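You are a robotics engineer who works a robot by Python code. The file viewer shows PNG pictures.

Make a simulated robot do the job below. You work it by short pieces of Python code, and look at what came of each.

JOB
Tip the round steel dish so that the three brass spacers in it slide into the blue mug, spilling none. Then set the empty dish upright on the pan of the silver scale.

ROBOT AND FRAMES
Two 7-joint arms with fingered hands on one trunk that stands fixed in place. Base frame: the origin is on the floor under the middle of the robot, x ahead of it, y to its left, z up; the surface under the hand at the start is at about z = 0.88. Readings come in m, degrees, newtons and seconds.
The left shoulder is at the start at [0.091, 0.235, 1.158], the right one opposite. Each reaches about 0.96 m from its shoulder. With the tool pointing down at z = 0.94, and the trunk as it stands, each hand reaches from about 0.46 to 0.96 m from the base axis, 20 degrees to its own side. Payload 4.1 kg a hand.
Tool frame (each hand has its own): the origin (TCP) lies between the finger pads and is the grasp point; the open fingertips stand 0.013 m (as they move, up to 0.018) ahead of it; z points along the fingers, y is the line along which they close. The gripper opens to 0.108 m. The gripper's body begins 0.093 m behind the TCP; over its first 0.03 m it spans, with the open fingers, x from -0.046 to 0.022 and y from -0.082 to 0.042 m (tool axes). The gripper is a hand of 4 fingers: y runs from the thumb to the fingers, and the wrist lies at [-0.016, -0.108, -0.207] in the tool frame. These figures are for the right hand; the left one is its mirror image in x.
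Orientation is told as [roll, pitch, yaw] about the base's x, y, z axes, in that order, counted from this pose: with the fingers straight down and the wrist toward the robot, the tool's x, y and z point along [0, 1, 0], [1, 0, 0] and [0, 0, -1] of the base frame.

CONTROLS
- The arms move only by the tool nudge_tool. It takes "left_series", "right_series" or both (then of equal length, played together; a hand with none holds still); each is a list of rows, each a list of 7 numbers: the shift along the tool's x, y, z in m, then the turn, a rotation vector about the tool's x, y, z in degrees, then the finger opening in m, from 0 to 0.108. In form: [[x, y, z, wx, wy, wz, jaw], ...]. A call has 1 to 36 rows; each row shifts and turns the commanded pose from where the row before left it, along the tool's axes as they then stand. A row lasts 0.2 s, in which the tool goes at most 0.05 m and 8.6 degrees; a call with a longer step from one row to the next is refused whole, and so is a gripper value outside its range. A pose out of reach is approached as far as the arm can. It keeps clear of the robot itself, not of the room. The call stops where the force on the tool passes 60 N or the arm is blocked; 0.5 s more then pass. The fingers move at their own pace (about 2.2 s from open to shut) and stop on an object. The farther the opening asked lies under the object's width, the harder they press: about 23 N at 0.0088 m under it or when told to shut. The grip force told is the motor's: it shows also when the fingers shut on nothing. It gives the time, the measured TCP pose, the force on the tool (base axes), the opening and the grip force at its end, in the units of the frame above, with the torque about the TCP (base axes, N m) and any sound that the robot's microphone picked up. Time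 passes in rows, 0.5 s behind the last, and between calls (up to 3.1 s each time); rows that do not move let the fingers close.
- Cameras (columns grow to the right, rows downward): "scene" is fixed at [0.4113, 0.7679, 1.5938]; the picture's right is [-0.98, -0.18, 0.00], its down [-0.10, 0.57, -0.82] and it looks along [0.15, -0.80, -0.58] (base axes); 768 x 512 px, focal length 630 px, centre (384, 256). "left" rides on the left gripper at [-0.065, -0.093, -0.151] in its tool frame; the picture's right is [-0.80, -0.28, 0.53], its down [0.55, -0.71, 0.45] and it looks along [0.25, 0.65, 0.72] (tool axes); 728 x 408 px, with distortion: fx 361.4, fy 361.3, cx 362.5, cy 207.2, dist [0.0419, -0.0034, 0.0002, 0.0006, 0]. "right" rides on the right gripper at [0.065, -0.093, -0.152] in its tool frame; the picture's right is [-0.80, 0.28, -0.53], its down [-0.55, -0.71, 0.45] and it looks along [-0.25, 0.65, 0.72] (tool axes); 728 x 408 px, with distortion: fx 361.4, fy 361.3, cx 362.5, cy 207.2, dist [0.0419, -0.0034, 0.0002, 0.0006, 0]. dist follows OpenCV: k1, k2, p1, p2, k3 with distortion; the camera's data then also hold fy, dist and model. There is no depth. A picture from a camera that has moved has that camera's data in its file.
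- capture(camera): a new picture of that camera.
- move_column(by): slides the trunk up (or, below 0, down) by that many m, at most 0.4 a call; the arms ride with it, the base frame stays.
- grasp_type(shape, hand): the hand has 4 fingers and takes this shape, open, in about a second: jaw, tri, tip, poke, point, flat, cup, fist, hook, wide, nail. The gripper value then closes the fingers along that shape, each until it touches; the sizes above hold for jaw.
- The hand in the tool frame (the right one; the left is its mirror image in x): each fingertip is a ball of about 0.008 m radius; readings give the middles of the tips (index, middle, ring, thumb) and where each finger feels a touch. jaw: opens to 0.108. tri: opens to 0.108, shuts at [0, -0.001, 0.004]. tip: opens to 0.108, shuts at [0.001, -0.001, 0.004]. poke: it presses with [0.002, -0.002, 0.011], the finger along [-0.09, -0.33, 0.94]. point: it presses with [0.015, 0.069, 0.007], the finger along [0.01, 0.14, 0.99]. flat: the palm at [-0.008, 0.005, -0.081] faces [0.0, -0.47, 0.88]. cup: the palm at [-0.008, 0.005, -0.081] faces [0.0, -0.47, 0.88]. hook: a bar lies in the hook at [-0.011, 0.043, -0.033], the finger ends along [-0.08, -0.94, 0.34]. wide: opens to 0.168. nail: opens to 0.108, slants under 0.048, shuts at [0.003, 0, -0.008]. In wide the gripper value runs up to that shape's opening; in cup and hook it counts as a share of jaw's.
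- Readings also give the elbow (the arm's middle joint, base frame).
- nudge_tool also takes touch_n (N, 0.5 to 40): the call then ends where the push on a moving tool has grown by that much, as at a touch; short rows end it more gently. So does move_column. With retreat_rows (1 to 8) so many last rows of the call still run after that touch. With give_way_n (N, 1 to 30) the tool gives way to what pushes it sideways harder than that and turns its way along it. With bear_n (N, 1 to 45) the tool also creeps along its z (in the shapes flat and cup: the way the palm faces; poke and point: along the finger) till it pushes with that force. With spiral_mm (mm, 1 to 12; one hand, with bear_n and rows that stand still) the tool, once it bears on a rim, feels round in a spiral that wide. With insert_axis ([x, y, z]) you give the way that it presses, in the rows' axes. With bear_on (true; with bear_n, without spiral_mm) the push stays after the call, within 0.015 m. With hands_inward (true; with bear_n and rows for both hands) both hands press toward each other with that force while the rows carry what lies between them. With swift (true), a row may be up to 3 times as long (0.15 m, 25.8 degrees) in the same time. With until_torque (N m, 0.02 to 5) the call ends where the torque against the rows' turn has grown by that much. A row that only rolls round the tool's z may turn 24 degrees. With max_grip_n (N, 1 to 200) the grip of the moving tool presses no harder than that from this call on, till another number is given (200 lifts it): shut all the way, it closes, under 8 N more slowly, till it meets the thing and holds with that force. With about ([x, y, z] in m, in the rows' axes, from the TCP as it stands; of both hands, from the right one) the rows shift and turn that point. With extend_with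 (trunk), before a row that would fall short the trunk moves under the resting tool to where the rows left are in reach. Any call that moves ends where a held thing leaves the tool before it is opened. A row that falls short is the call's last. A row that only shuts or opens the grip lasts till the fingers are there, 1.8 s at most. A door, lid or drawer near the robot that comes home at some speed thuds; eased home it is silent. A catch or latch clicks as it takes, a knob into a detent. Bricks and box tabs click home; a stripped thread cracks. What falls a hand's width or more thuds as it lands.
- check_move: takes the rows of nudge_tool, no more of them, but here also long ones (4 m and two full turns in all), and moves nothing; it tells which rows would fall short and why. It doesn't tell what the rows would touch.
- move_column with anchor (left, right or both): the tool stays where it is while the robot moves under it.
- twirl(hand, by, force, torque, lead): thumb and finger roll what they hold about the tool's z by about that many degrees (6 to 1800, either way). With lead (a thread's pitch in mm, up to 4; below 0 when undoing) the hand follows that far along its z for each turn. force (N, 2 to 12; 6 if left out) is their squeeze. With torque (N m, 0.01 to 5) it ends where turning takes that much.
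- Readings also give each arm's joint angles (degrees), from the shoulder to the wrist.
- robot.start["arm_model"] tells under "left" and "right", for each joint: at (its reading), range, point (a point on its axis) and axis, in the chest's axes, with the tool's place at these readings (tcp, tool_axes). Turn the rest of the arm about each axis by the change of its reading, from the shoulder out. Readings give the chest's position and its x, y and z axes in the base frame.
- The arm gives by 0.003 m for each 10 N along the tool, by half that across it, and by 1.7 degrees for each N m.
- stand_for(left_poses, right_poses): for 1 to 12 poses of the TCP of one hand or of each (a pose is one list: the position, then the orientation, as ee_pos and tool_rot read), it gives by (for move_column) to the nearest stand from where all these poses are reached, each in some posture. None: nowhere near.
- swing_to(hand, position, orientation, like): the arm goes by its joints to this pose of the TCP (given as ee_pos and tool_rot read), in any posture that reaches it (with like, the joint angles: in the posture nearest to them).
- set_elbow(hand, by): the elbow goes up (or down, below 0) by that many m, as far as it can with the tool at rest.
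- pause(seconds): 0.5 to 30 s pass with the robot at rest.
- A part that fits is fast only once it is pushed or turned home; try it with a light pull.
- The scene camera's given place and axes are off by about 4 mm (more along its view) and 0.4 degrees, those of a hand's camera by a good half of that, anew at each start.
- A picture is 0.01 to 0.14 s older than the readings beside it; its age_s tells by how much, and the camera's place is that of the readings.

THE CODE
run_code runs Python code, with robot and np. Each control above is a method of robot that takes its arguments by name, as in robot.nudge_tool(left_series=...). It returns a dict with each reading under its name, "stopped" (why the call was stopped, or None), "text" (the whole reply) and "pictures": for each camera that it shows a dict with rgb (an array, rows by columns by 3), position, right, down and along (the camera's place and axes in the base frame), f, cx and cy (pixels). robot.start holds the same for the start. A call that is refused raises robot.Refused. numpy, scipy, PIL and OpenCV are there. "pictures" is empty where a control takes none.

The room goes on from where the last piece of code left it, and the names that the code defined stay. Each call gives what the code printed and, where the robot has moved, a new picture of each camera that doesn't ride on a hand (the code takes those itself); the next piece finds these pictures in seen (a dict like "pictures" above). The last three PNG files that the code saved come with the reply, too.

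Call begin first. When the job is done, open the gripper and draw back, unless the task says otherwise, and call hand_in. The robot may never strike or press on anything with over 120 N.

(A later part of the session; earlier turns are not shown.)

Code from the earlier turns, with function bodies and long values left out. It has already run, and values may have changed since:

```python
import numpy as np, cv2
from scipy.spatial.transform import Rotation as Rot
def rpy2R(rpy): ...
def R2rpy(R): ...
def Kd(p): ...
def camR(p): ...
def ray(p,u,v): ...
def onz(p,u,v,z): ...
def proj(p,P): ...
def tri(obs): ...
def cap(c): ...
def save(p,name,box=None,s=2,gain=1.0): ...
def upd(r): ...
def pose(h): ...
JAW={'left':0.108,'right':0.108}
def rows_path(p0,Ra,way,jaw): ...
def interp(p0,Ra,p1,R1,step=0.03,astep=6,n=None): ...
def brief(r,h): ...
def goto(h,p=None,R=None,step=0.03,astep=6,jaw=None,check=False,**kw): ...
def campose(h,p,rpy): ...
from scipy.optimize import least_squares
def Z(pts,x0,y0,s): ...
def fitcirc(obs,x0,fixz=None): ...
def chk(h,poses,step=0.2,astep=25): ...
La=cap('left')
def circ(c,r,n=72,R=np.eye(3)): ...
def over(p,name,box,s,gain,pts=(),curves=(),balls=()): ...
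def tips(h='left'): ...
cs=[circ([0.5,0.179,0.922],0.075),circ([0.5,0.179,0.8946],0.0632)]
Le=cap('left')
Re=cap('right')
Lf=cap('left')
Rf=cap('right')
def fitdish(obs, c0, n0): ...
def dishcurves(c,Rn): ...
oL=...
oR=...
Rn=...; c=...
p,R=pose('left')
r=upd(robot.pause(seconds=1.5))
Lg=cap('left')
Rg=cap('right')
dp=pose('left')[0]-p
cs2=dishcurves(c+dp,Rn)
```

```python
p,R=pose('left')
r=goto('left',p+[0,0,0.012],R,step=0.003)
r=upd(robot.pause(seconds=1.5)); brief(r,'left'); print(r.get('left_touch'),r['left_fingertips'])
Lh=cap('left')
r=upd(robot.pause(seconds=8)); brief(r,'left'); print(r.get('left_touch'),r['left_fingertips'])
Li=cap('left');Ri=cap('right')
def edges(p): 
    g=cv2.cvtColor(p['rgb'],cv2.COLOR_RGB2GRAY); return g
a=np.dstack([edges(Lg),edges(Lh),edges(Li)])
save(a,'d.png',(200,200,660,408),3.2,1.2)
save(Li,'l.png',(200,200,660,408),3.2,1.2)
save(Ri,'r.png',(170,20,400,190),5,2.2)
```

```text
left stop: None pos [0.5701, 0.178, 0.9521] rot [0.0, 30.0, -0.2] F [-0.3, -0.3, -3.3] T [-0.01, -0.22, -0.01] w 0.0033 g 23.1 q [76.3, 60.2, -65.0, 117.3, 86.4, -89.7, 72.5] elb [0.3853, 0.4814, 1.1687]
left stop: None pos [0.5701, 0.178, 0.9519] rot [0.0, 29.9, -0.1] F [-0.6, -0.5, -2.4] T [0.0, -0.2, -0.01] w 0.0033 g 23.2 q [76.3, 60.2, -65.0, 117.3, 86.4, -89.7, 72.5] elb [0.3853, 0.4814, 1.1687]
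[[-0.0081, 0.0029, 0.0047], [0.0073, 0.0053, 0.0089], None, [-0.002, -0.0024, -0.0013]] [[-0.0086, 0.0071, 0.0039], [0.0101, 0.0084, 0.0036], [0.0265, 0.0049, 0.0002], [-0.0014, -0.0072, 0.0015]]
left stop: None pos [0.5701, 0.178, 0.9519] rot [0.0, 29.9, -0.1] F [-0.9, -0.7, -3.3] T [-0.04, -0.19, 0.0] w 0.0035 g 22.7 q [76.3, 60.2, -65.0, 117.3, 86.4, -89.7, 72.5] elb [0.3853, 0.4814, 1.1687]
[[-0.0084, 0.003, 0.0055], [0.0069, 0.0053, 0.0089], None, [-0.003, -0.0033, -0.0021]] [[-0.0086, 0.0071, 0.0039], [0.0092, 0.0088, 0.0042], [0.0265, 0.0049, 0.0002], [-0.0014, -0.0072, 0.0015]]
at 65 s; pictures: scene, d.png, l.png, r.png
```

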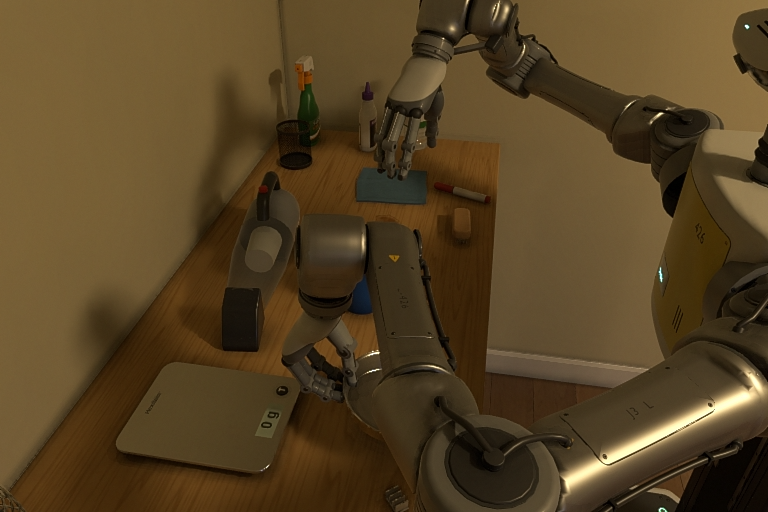

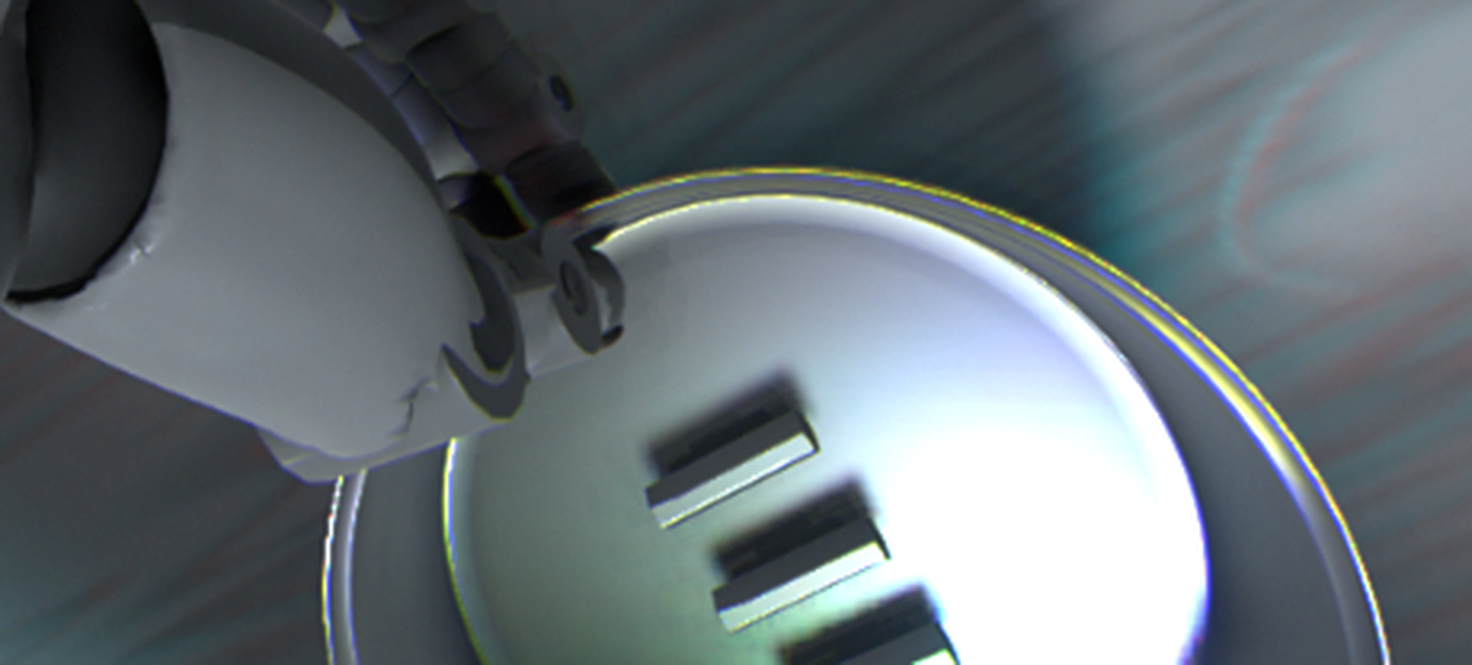

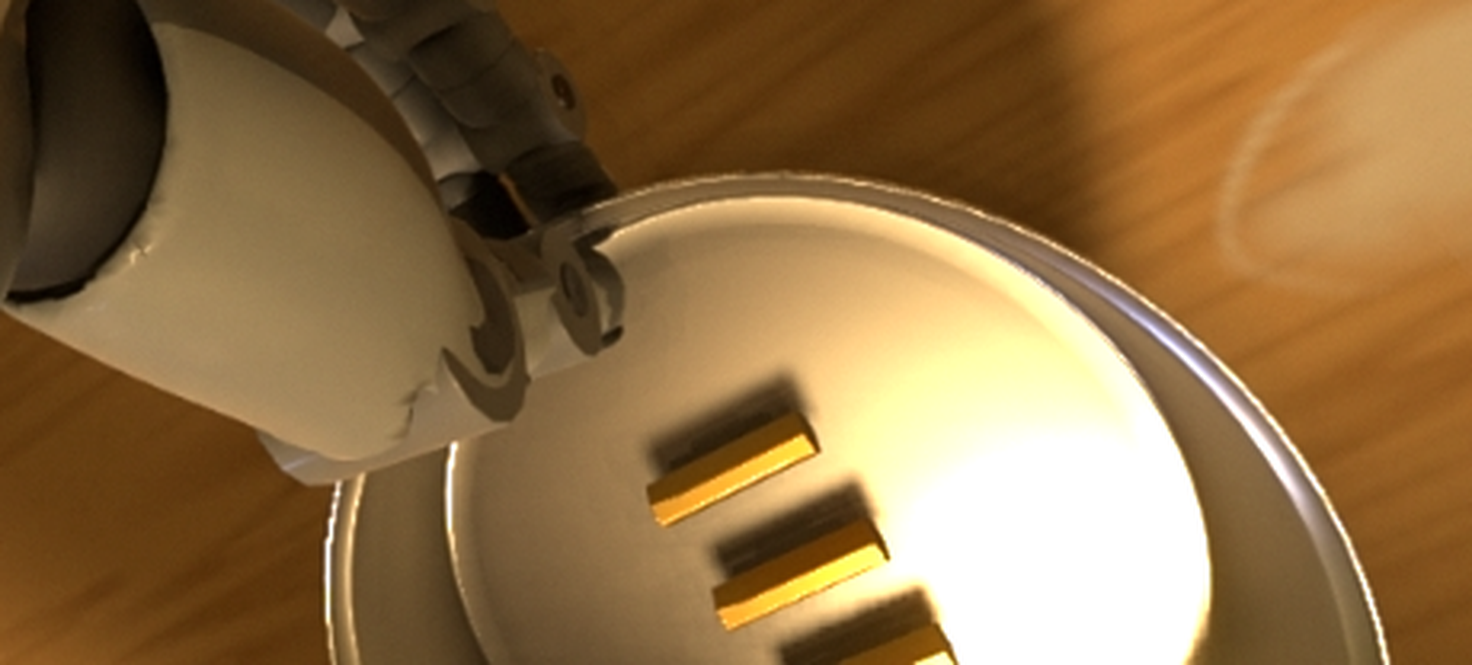

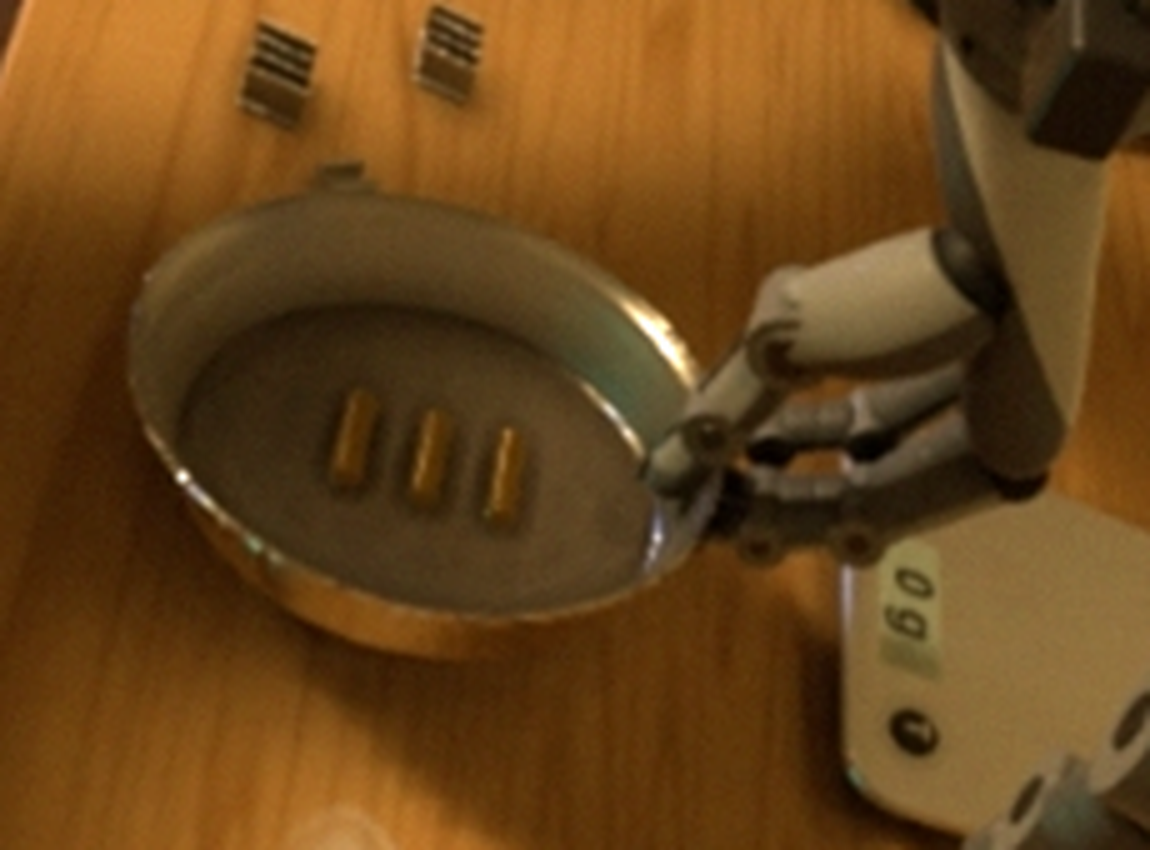

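```python
oL=[(Li,'rim',Z([(330,640),(326,570),(335,485),(590,210),(690,181),(790,174),(920,192),(1070,255),(1200,348),(1310,475),(1365,570),(1388,650)],200,200,3.2)),
    (Li,'floor',Z([(485,655),(455,570),(452,450),(612,236),(700,204),(790,197),(920,222),(1040,283),(1140,385),(1195,490),(1212,580)],200,200,3.2))]
oR=[(Ri,'rim',Z([(128,360),(150,275),(230,215),(360,191),(500,218),(620,290),(680,350),(660,575),(580,610),(480,620),(370,602),(255,545),(182,478),(140,410)],170,20,5)),
    (Ri,'floor',Z([(178,430),(225,345),(350,306),(480,325),(580,380),(635,440)],170,20,5))]
for o in [oL,oR,oL+oR]:
    c,Rn,e=fitdish(o,[0.505,0.178,0.95],np.eye(3)); print(c,Rn[:,2],np.degrees(np.arccos(Rn[2,2])),e)
p,R=pose('left')
DC=R.T@(c-p); DR=R.T@Rn; print('dish in tool',DC,DR[:,2])
print('tcp in dish',Rn.T@(p-c))
r=upd(robot.pause(seconds=8)); brief(r,'left'); print(r.get('left_touch'),r['left_fingertips'])
Lj=cap('left')
a=np.dstack([edges(Li),edges(Lj),edges(Lj)])
save(a,'d.png',(200,200,660,408),3.2,1.2)
```

```text
[0.5018 0.1776 0.9486] [-0.1957  0.0399  0.9798] 11.522312734352116 0.7607367734405371
[0.5023 0.1784 0.9475] [-0.1824  0.0231  0.983 ] 10.59344397687286 0.3338219794893565
[0.5017 0.1775 0.9486] [-0.1906  0.0342  0.9811] 11.167660344134719 0.6605102868226815
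dish in tool [-0.0006 -0.0576  0.037 ] [ 0.0338 -0.6544 -0.7554]
tcp in dish [ 0.0677  0.0006 -0.0097]
left stop: None pos [0.5701, 0.178, 0.9519] rot [0.0, 29.9, -0.1] F [-1.2, 0.0, -3.4] T [-0.03, -0.21, 0.0] w 0.0038 g 23.0 q [76.3, 60.2, -65.0, 117.3, 86.4, -89.7, 72.5] elb [0.3853, 0.4814, 1.1687]
[[-0.0089, 0.0042, 0.0048], [0.0075, 0.005, 0.0087], None, [-0.0016, -0.0025, -0.0019]] [[-0.0089, 0.0072, 0.0037], [0.0092, 0.0088, 0.0042], [0.0265, 0.0049, 0.0002], [-0.0014, -0.0072, 0.0015]]
at 73 s; pictures: scene, d.png
```

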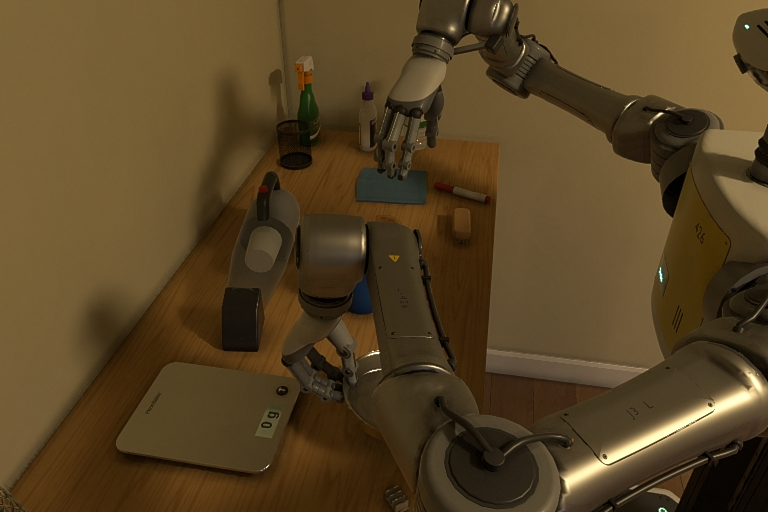

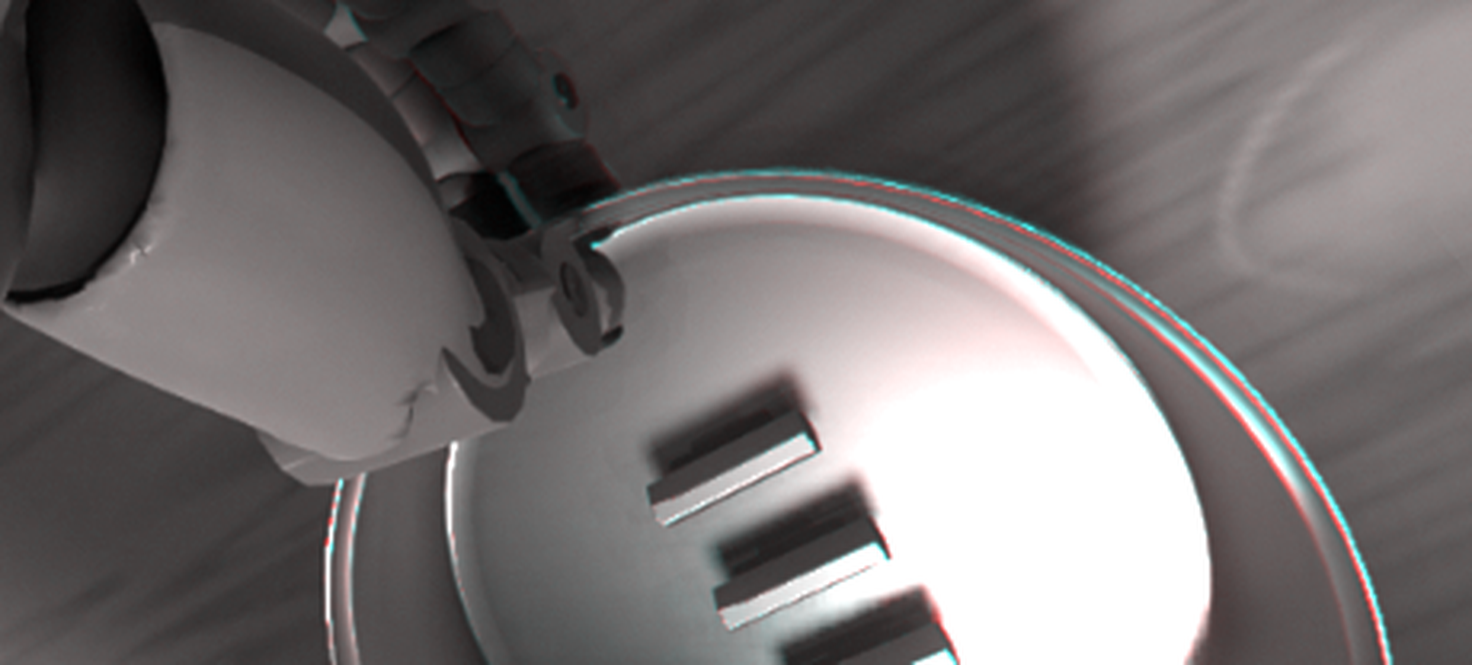

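```python
def Rd(th,ps): return Rot.from_euler('ZY',[ps,-th],degrees=True).as_matrix()
def toolfor(lip,th,ps):
    Rn=Rd(th,ps); c=np.array(lip)+Rn[:,0]*0.0748; R=Rn@DR.T; return c-R@DC,R
def dishnow():
    p,R=pose('left'); return p+R@DC,R@DR
def lipnow():
    c,Rn=dishnow(); n=Rn[:,2]; d=np.array([0,0,-1.])+n*n[2]; d/=np.linalg.norm(d)
    return c+d*0.0748,np.degrees(np.arccos(n[2])),np.degrees(np.arctan2(-n[1],-n[0]))
def runway(way,h='left',check=False,**kw):
    p0,Ra=pose(h); rows=rows_path(p0,Ra,way,JAW[h])
    if check:
        r=robot.check_move(**{h+'_series':rows}); print(r['text']); return r
    for i in range(0,len(rows),36):
        r=upd(robot.nudge_tool(**{h+'_series':rows[i:i+36]},**kw))
        snd=[l for l in r['text'].split('\n') if 'sound' in l.lower() or 'heard' in l.lower() or 'short' in l.lower()]
        if snd: print(snd)
        if r['stopped']: break
    brief(r,h); return r
lip,th,ps=lipnow(); print(lip,th,ps)
lip0=dishnow()[0]-dishnow()[1][:,0]*0.0748
way=[toolfor(lip0+[0.0,0,0.0],t,0) for t in np.linspace(12,36,33)]
r=runway(way); print(r.get('left_touch'))
print(lipnow())
Lk=cap('left');Rk=cap('right')
cs2=dishcurves(*dishnow())
over(Lk,'l.png',(200,200,660,408),3.2,1.3,curves=cs2)
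over(Rk,'r.png',(150,0,400,190),5,2.2,curves=cs2)
```

```text
[0.4295 0.1905 0.9341] 11.167660344134719 -10.15737799800555
left stop: None pos [0.552, 0.1809, 1.0114] rot [2.0, 5.2, 1.1] F [0.3, 0.7, -3.7] T [0.02, -0.13, -0.03] w 0.0038 g 23.3 q [78.3, 68.0, -64.4, 138.1, 66.3, -89.9, 87.4] elb [0.3547, 0.5112, 1.1972]
[[-0.008, 0.0034, 0.0047], [0.0081, 0.0036, 0.0077], None, [-0.0018, -0.0017, -0.0023]]
(array([0.4305, 0.18  , 0.9362]), np.float64(35.675457059553985), np.float64(0.3691386773201276))
at 80 s; pictures: scene, l.png, r.png
```

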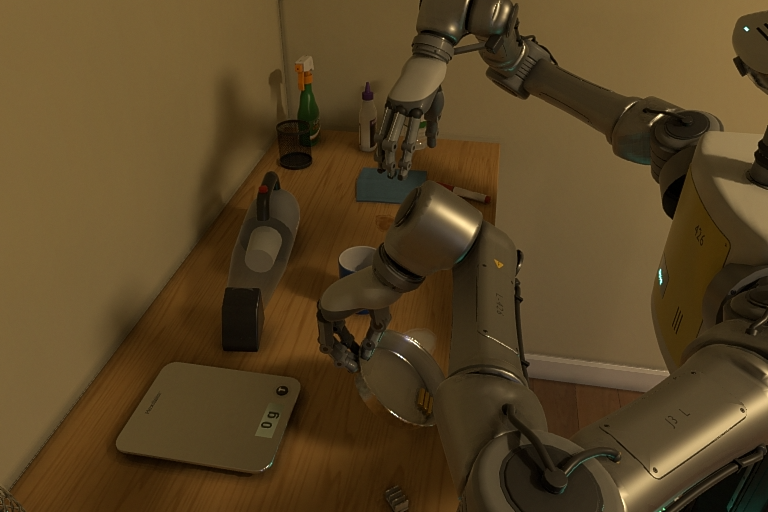

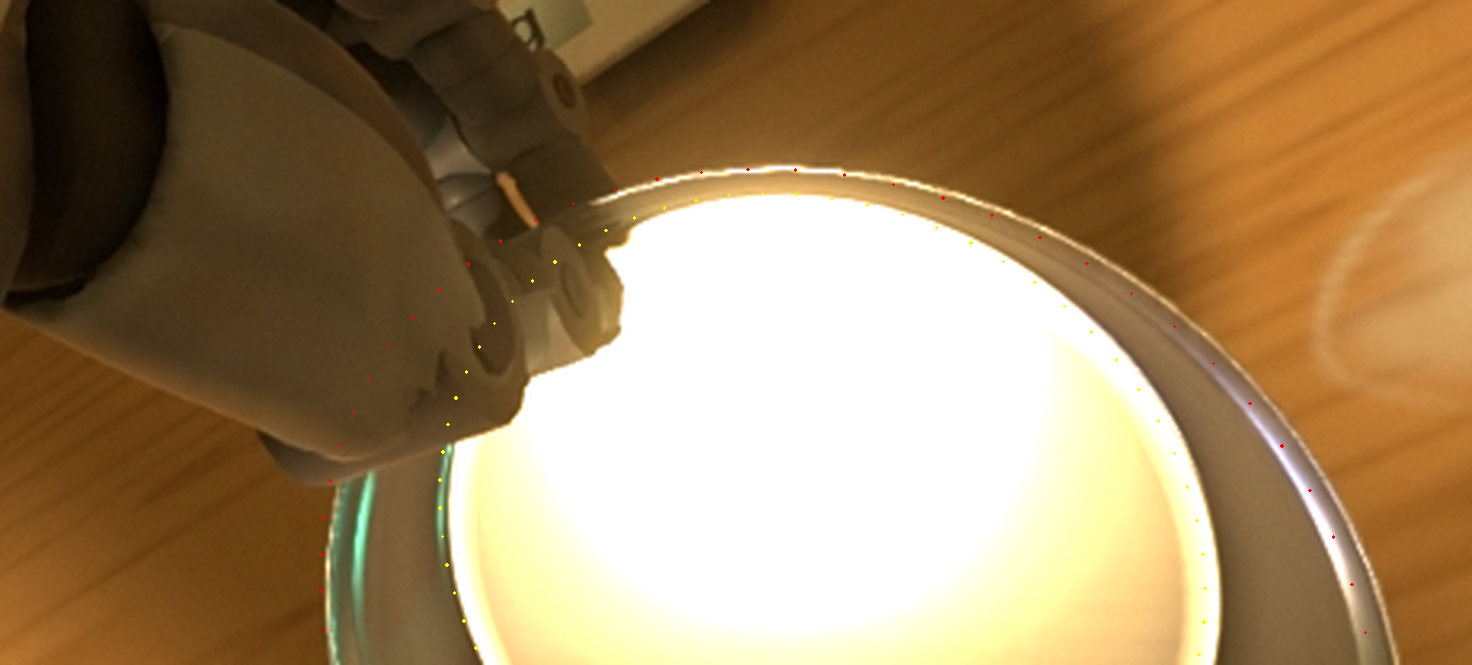

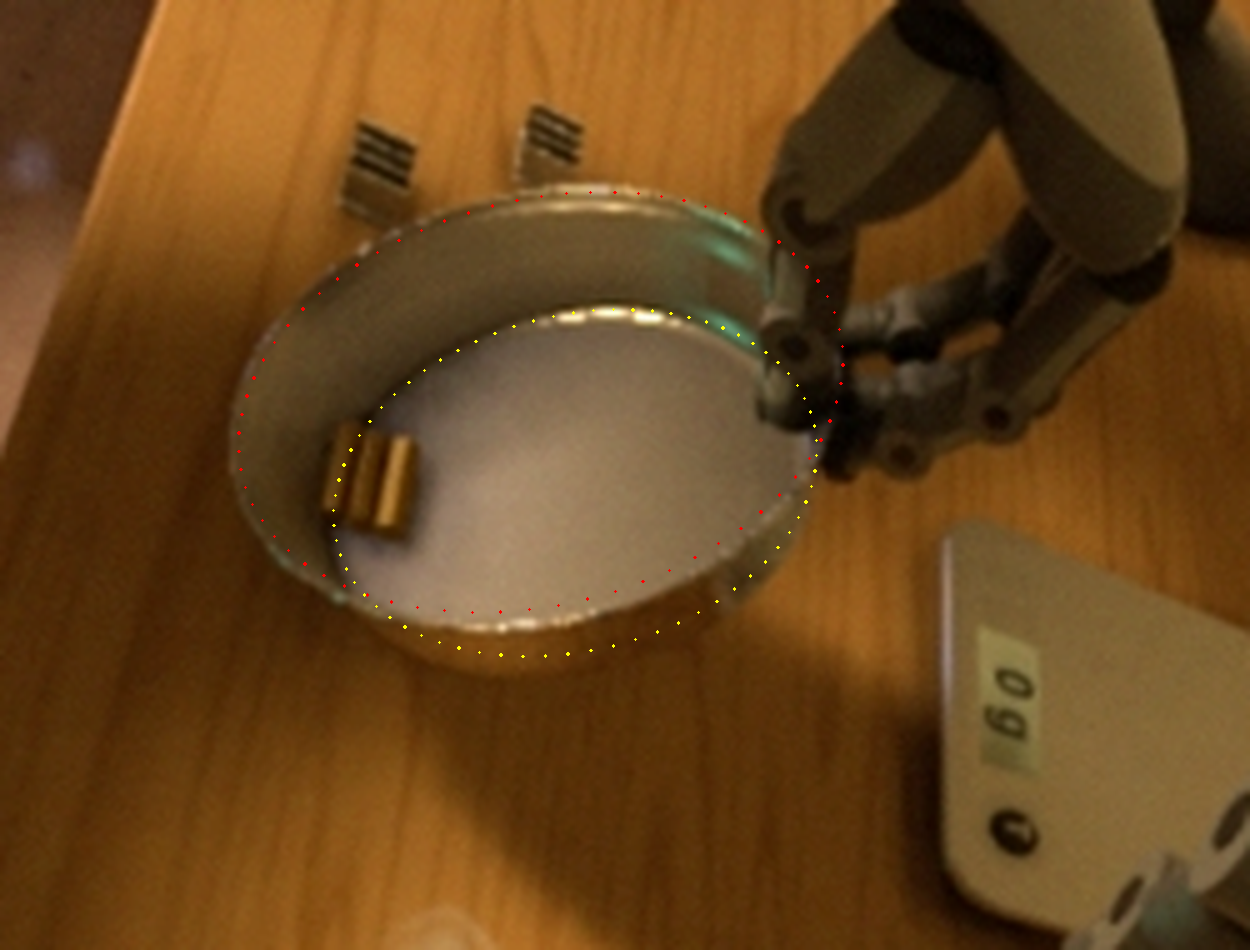

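```python
goto('right',[0.47,-0.27,1.15],[0,-5,45],jaw=0.03)
goto('right',[0.46,-0.28,1.07],[0,-10,40])
Rm=cap('right')
mc=[circ([0.605,-0.082,0.978],0.038)]
over(Rm,'r.png',(0,0,728,408),2,2.2,curves=mc)
over(La,'l.png',(500,0,728,250),4,1.4,curves=mc)
c=proj(Rm,[0.605,-0.082,0.96])[0]; bx=(int(c[0]-90),int(c[1]-70),int(c[0]+70),int(c[1]+70)); print(bx)
over(Rm,'r2.png',bx,7,2.2,curves=mc)
```

```text
right stop: None pos [0.468, -0.2687, 1.1488] rot [0.2, -5.4, 45.3] F [-0.4, -0.3, -0.4] T [0.01, 0.02, -0.02] w 0.036 g 1.9 q [46.0, 96.4, -10.0, 137.1, 109.9, -64.1, 18.3] elb [0.1612, -0.6035, 1.2292]
right stop: None pos [0.4609, -0.2812, 1.0699] rot [-0.2, -9.6, 39.9] F [-0.3, -0.1, 0.2] T [0.03, -0.02, 0.0] w 0.0314 g 0.0 q [6.5, 137.8, -4.4, 144.2, 122.3, -8.8, 2.9] elb [0.0813, -0.4996, 1.425]
(210, 65, 370, 205)
at 83 s; pictures: scene, r.png, l.png, r2.png
```

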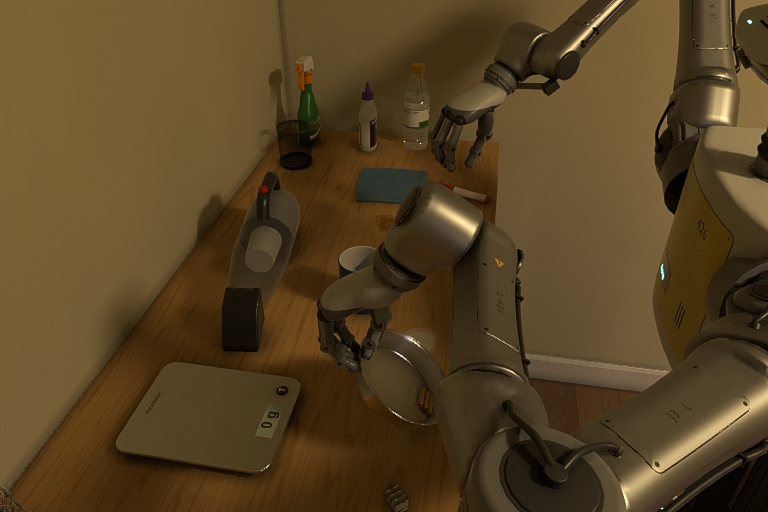

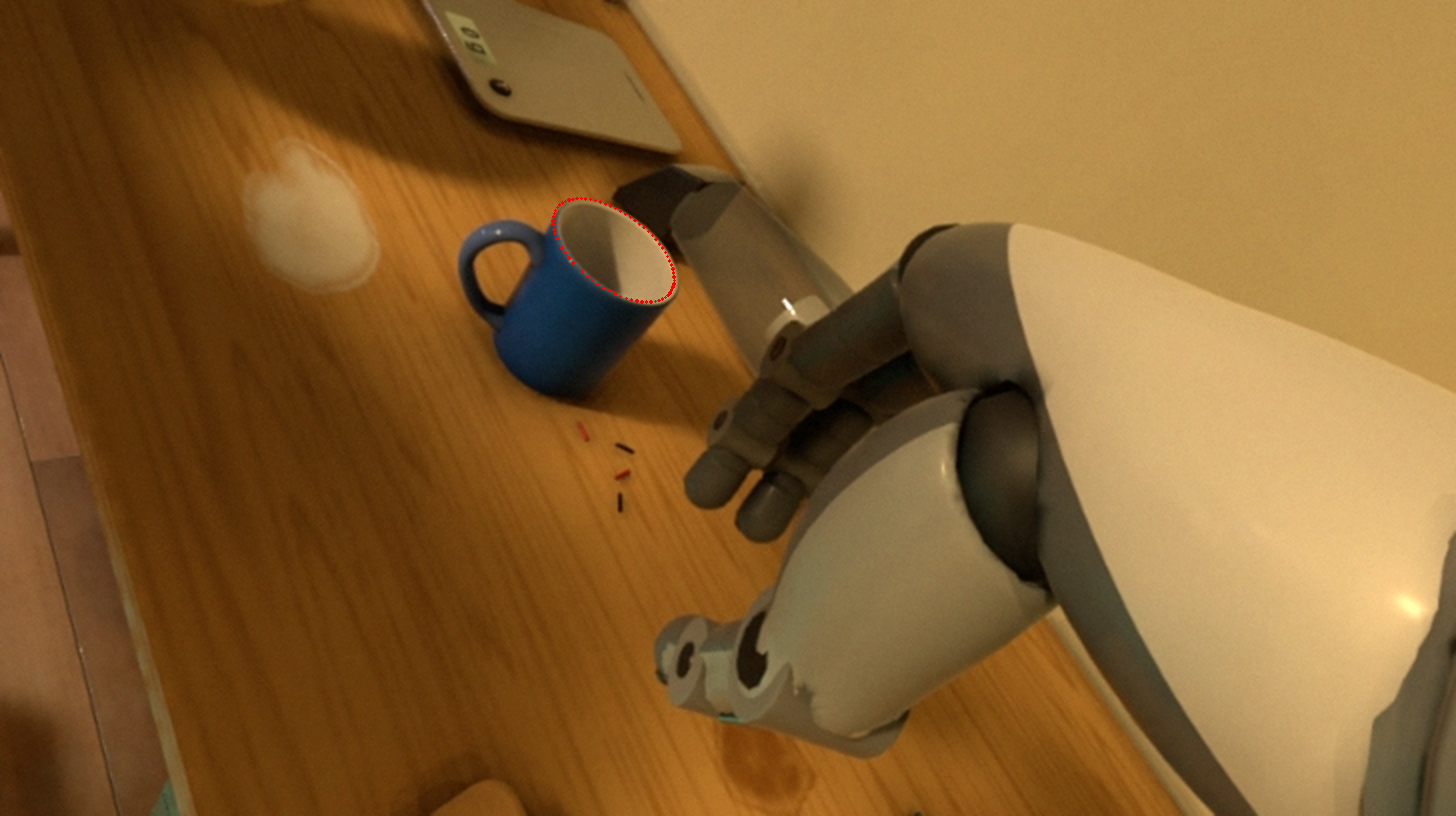

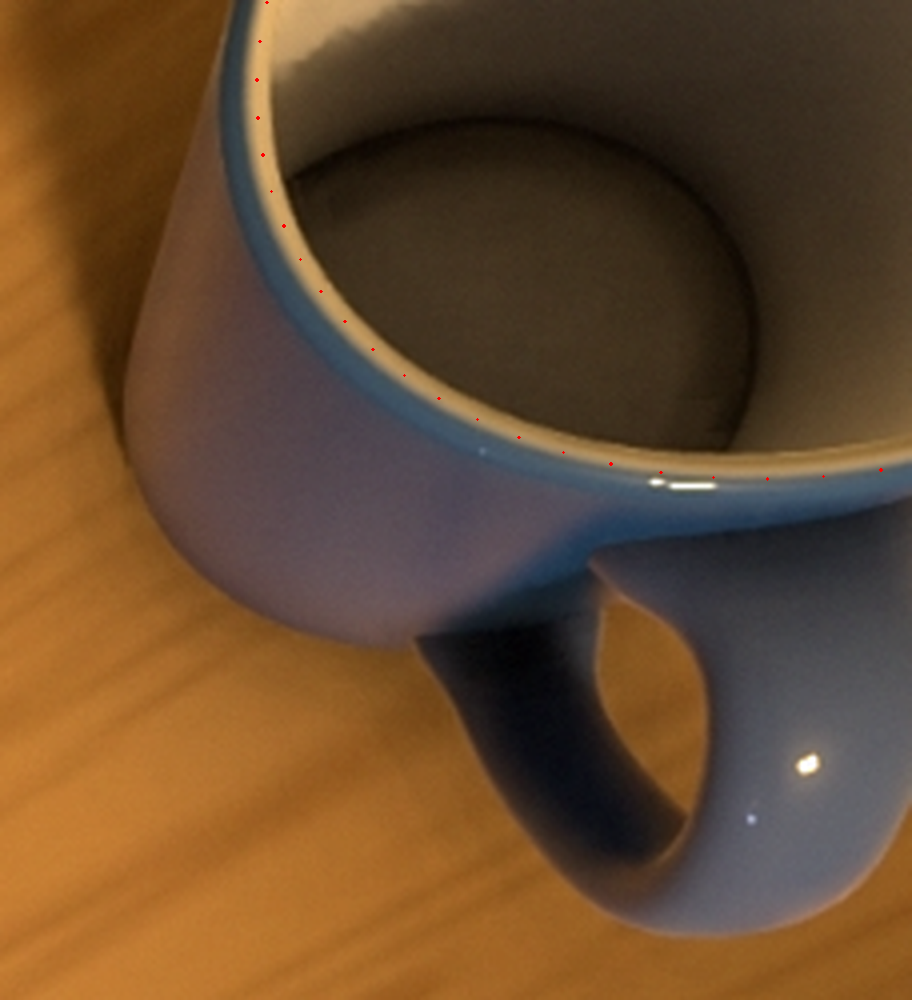

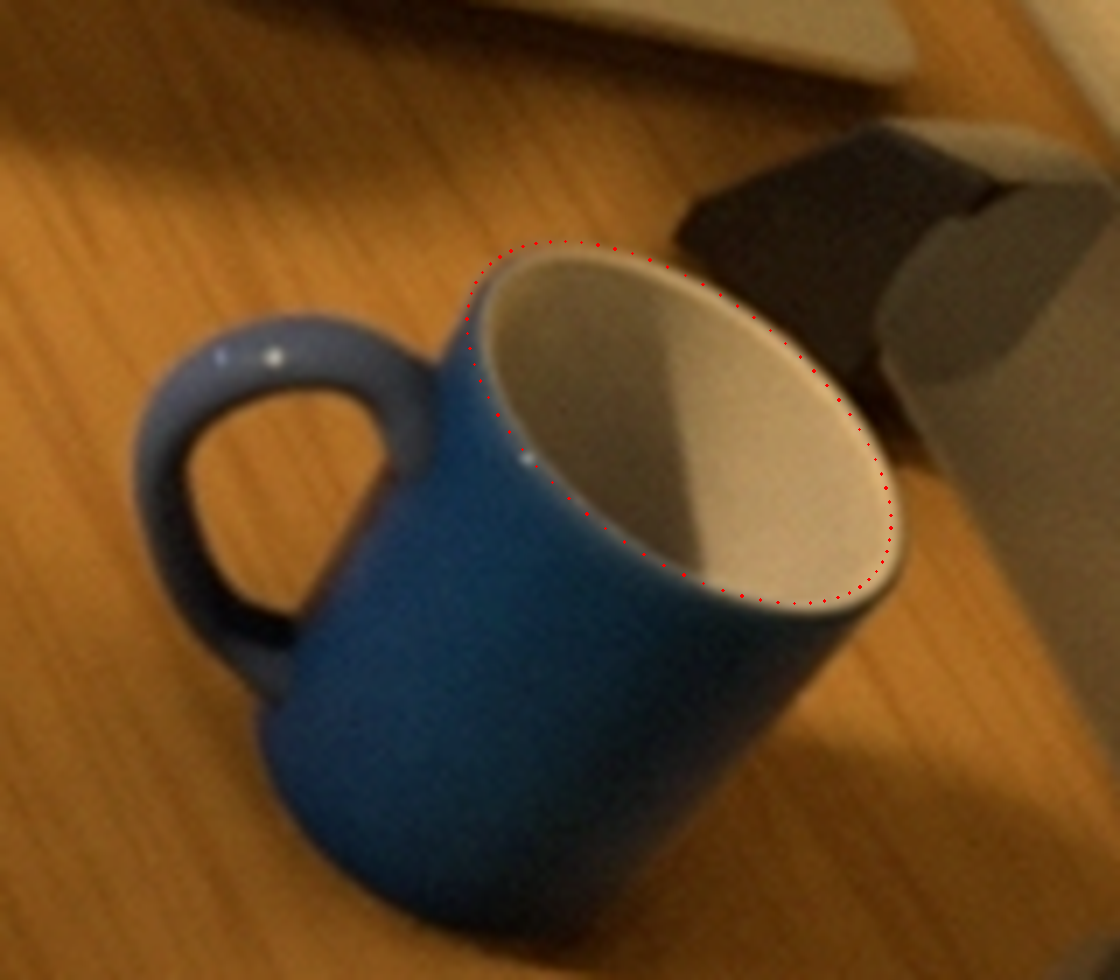

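```python
MC=np.array([0.6052,-0.0825,0.978])
prof=np.array([[0.0755,0.0],[0.0655,-0.031],[0.056,-0.033],[0.054,-0.044],[0,-0.044]])
pp=np.vstack([np.linspace(prof[i],prof[i+1],25) for i in range(len(prof)-1)])
def clearance(lip,th,ps):
    Rn=Rd(th,ps); c=np.array(lip)+Rn[:,0]*0.0748
    M=(circ(MC-[0,0,0.002],0.0385,181)-c)@Rn
    rz=np.c_[np.hypot(M[:,0],M[:,1]),M[:,2]]
    return np.min(np.linalg.norm(rz[:,None]-pp[None],axis=2))-0.0022
def lipz(th,ps,s,cl):
    u=Rd(0,ps)[:,0]; z=1.05
    while clearance([*(MC[:2]+s*u[:2]),z],th,ps)>cl and z>0.97: z-=0.0005
    return np.array([*(MC[:2]+s*u[:2]),z])
PS=-45
for th in range(35,120,8): print(th,lipz(th,PS,0.011,0.007),toolfor(lipz(th,PS,0.011,0.007),th,PS)[0])
way=[toolfor([0.45,0.17,1.035],36,-10),toolfor([0.53,0.05,1.035],36,-28),toolfor([0.613,-0.09,1.035],36,PS)]+[toolfor(lipz(th,PS,0.011,0.007),th,PS) for th in range(40,125,8)]
runway(way,check=True);
```

```text
35 [ 0.613  -0.0903  1.005 ] [ 0.6999 -0.1764  1.0788]
43 [ 0.613  -0.0903  1.0015] [ 0.6918 -0.1683  1.0916]
51 [ 0.613  -0.0903  0.997 ] [ 0.6822 -0.1587  1.1017]
59 [ 0.613  -0.0903  0.9925] [ 0.6712 -0.1477  1.1097]
67 [ 0.613  -0.0903  0.988 ] [ 0.6591 -0.1356  1.1154]
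75 [ 0.613  -0.0903  0.984 ] [ 0.6461 -0.1226  1.1192]
83 [ 0.613  -0.0903  0.9805] [ 0.6325 -0.109   1.1208]
91 [ 0.613  -0.0903  0.9775] [ 0.6185 -0.095   1.1202]
99 [ 0.613  -0.0903  0.977 ] [ 0.6044 -0.0809  1.1193]
107 [ 0.613  -0.0903  0.9775] [ 0.5905 -0.067   1.1167]
115 [ 0.613  -0.0903  0.9775] [ 0.577  -0.0535  1.1108]
every row is in reach
left fingertips at the last pose, as now bent (base frame): [[0.566, -0.052, 1.112], [0.578, -0.041, 1.114], [0.587, -0.025, 1.111], [0.568, -0.045, 1.099]]
at 83 s; pictures: scene
```

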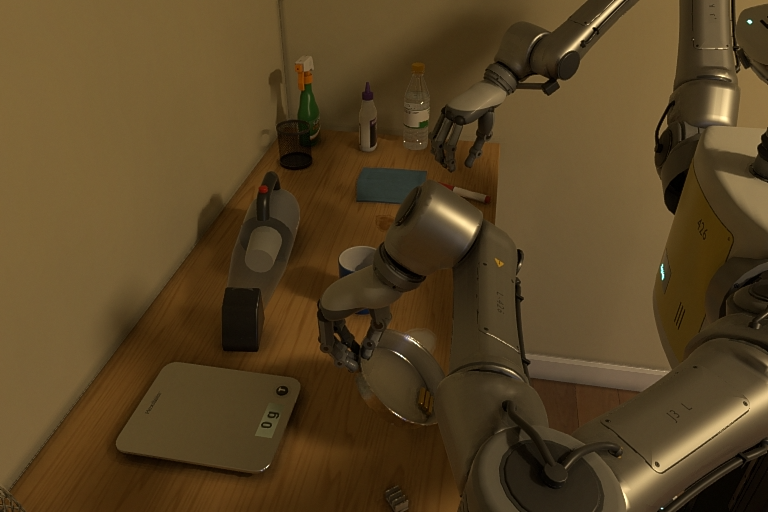

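```python
def ease(n): 
    t=np.linspace(0,1,n+1)[1:]; return 0.5-0.5*np.cos(np.pi*t)
def seg(a,b,n): 
    a=np.array(a,float);b=np.array(b,float); return [a+(b-a)*e for e in ease(n)]
def towayp(L): return [toolfor(x[:3],x[3],x[4]) for x in L]
lip,th,ps=lipnow()
A=[*lip,th,ps];B=[0.46,0.16,1.035,36,-10];C=[0.613,-0.09,1.035,36,PS]
r=runway(towayp(seg(A,B,14)))
if not r['stopped']:
    r=runway(towayp(seg(B,C,30)))
print(lipnow(),r.get('left_touch'))
Rn1=cap('right');Ln1=cap('left');Sn1=cap('scene')
cs2=dishcurves(*dishnow())+[circ(MC,0.038)]
over(Rn1,'r.png',(210,0,480,210),5,2.2,curves=cs2)
over(Ln1,'l.png',(200,200,660,408),3.2,1.3,curves=cs2)
over(Sn1,'s.png',(260,130,440,330),5,1.6,curves=cs2)
```

```text
left stop: None pos [0.5783, 0.1396, 1.1105] rot [1.7, 5.0, -8.8] F [-0.5, -0.5, -2.7] T [-0.01, -0.18, -0.03] w 0.0037 g 23.4 q [87.7, 63.7, -58.5, 127.9, 78.0, -90.1, 73.8] elb [0.3759, 0.477, 1.2466]
left stop: None pos [0.6989, -0.1741, 1.1122] rot [2.0, 4.7, -44.1] F [-0.8, -0.4, -3.6] T [-0.1, -0.14, -0.02] w 0.0039 g 23.2 q [100.3, 17.8, -63.8, 71.9, 78.3, -74.5, 31.6] elb [0.4672, 0.1835, 1.2401]
(array([ 0.6132, -0.089 ,  1.0359]), np.float64(36.17541686911784), np.float64(-44.82211160563945)) [[-0.0075, 0.0026, 0.0048], [0.0078, 0.0041, 0.008], None, [-0.0017, -0.0026, -0.0017]]
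at 93 s; pictures: scene, r.png, l.png, s.png
```

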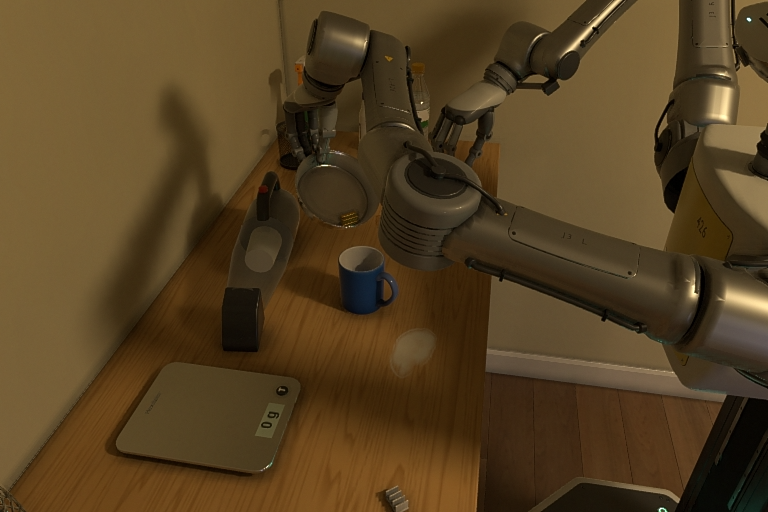

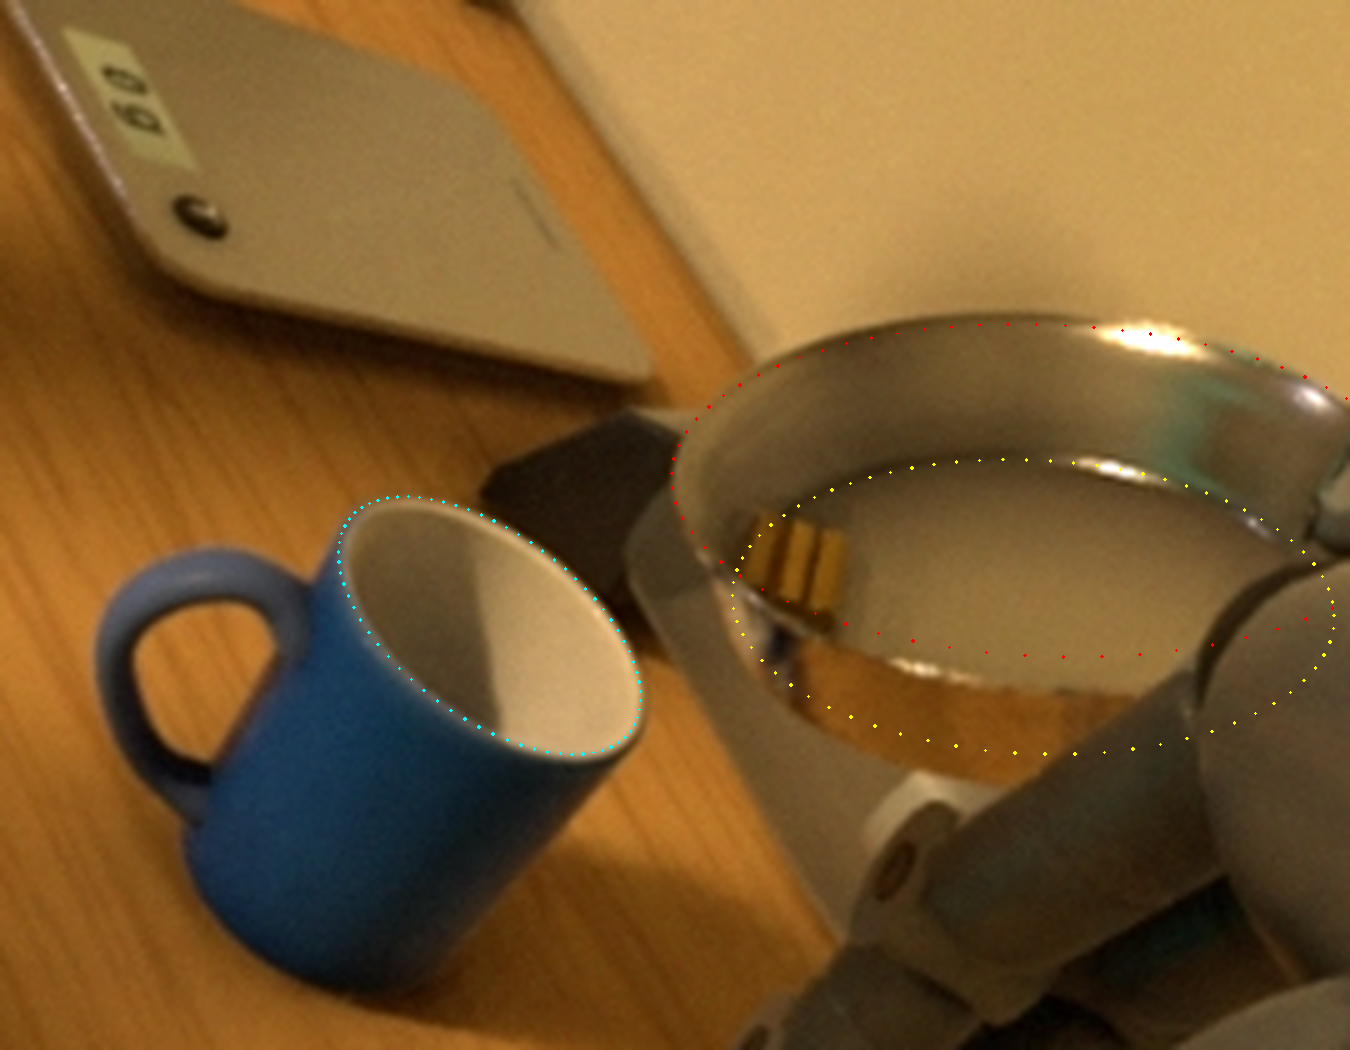

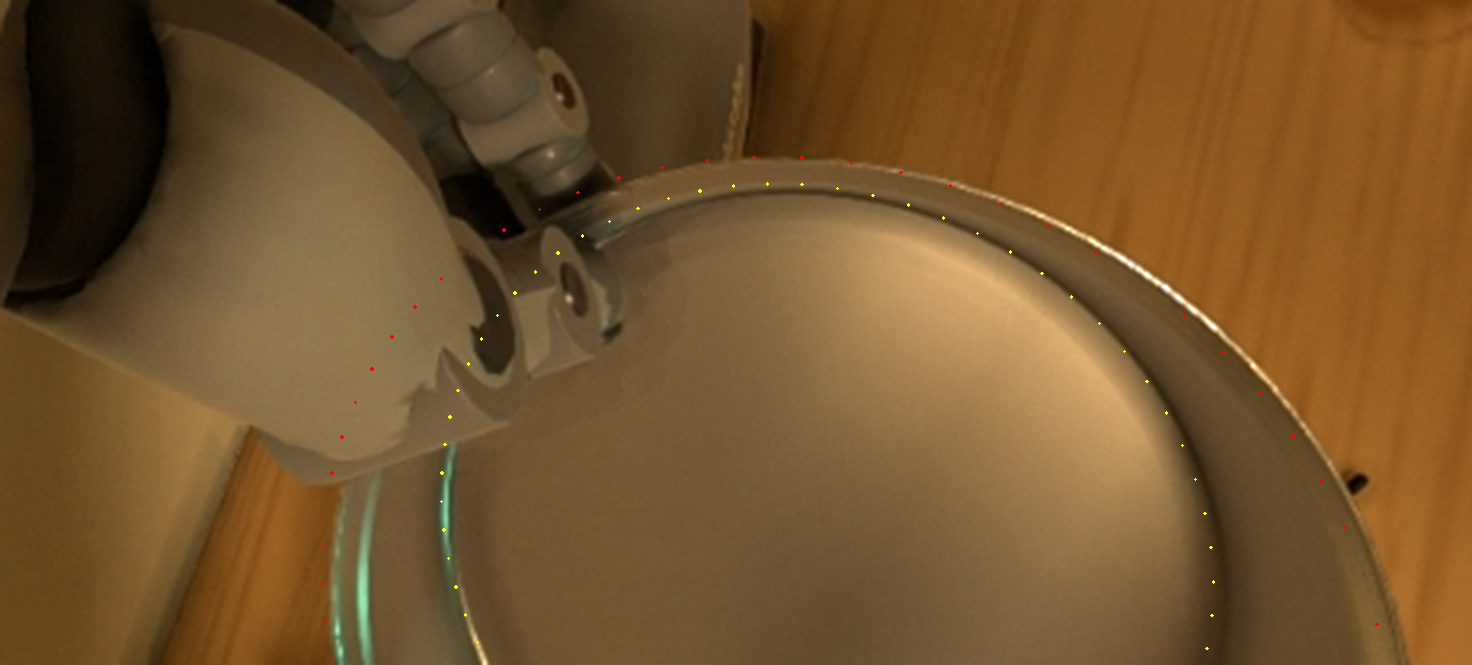

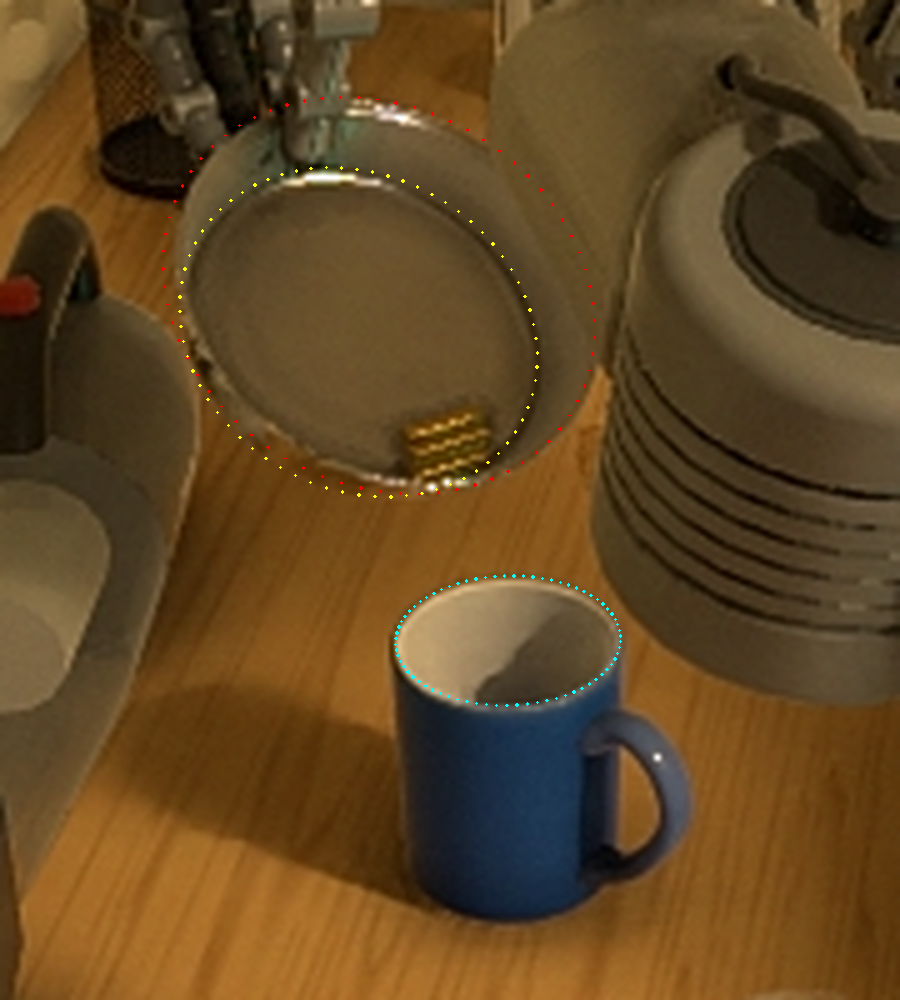

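```python
oL=[(Ln1,'rim',Z([(338,650),(331,570),(343,485),(600,194),(700,167),(800,158),(920,173),(1070,233),(1200,315),(1310,435),(1375,550),(1408,655)],200,200,3.2)),
    (Ln1,'floor',Z([(485,655),(452,570),(452,450),(610,238),(700,202),(800,191),(920,209),(1040,268),(1140,365),(1200,480),(1220,590)],200,200,3.2))]
oR=[(Rn1,'rim',Z([(672,470),(700,410),(760,365),(870,326),(1000,315),(1140,324),(1280,362),(700,545),(780,618),(910,668),(1020,688),(1120,694)],210,0,5)),
    (Rn1,'floor',Z([(830,488),(910,466),(1010,457),(1110,468),(1250,522)],210,0,5))]
oS=[(Sn1,'rim',Z([(178,260),(190,190),(380,103),(450,130),(595,390),(530,460),(440,490),(350,475),(270,432),(203,355)],260,130,5)),
    (Sn1,'floor',Z([(195,270),(235,205),(330,178),(430,205),(510,290),(540,380),(510,455)],260,130,5))]
c0,Rn0=dishnow(); print('model',c0,Rn0[:,2],c0-Rn0[:,0]*0.0748)
def fitdish2(obs):
    c0,Rn0=dishnow()
    G={'rim':(0.0,0.0753),'floor':(-0.0275,0.0634)}
    def res(x):
        Rn=Rn0@Rot.from_rotvec([x[3],x[4],0]).as_matrix(); out=[]
        for p,k,pts in obs:
            C=circ(x[:3]+Rn[:,2]*G[k][0],G[k][1],721,Rn); q=proj(p,C)
            for u,v in pts:
                d=np.hypot(q[:,0]-u,q[:,1]-v); i=np.argmin(d[:-1]); t=q[i+1]-q[i]; t/=np.linalg.norm(t)
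                out.append(t[0]*(v-q[i,1])-t[1]*(u-q[i,0]))
        return np.array(out)
    s=least_squares(res,[*c0,0,0],x_scale=[1,1,1,10,10])
    Rn=Rn0@Rot.from_rotvec([s.x[3],s.x[4],0]).as_matrix()
    print(s.x[:3],Rn[:,2],'tilt',np.degrees(np.arccos(Rn[2,2])).round(1),'lip',s.x[:3]-Rn[:,0]*0.0748,np.std(s.fun).round(2))
    return s.x[:3],Rn
for o in [oL,oR,oS,oR+oS,oL+oR+oS]: c,Rn=fitdish2(o)
p,R=pose('left'); DC=R.T@(c-p); DR=R.T@Rn; print(DC,DR[:,2],'tcp in dish',Rn.T@(p-c))
print(lipnow())
```

```text
model [ 0.656  -0.1315  1.0801] [-0.4187  0.4161  0.8072] [ 0.6136 -0.0886  1.0359]
[ 0.6536 -0.1313  1.0782] [-0.4433  0.3923  0.806 ] tilt 36.3 lip [ 0.6112 -0.0884  1.034 ] 0.78
[ 0.6455 -0.1418  1.0855] [-0.4174  0.3687  0.8306] tilt 33.8 lip [ 0.6018 -0.0976  1.0439] 0.43
[ 0.6536 -0.1353  1.0778] [-0.4586  0.3385  0.8217] tilt 34.7 lip [ 0.6102 -0.0915  1.0355] 0.5
[ 0.6543 -0.1345  1.0794] [-0.4328  0.3602  0.8264] tilt 34.3 lip [ 0.6108 -0.0905  1.0375] 0.8
[ 0.6538 -0.1316  1.0781] [-0.4419  0.3808  0.8122] tilt 35.7 lip [ 0.611  -0.0883  1.0346] 1.15
[-0.0023 -0.059   0.039 ] [-0.0075 -0.6469 -0.7625] tcp in dish [ 0.0702  0.0019 -0.0084]
(array([ 0.6077, -0.092 ,  1.0345]), np.float64(35.68538380441321), np.float64(-40.74723764582827))
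at 93 s; pictures: none, as the robot has not moved
```

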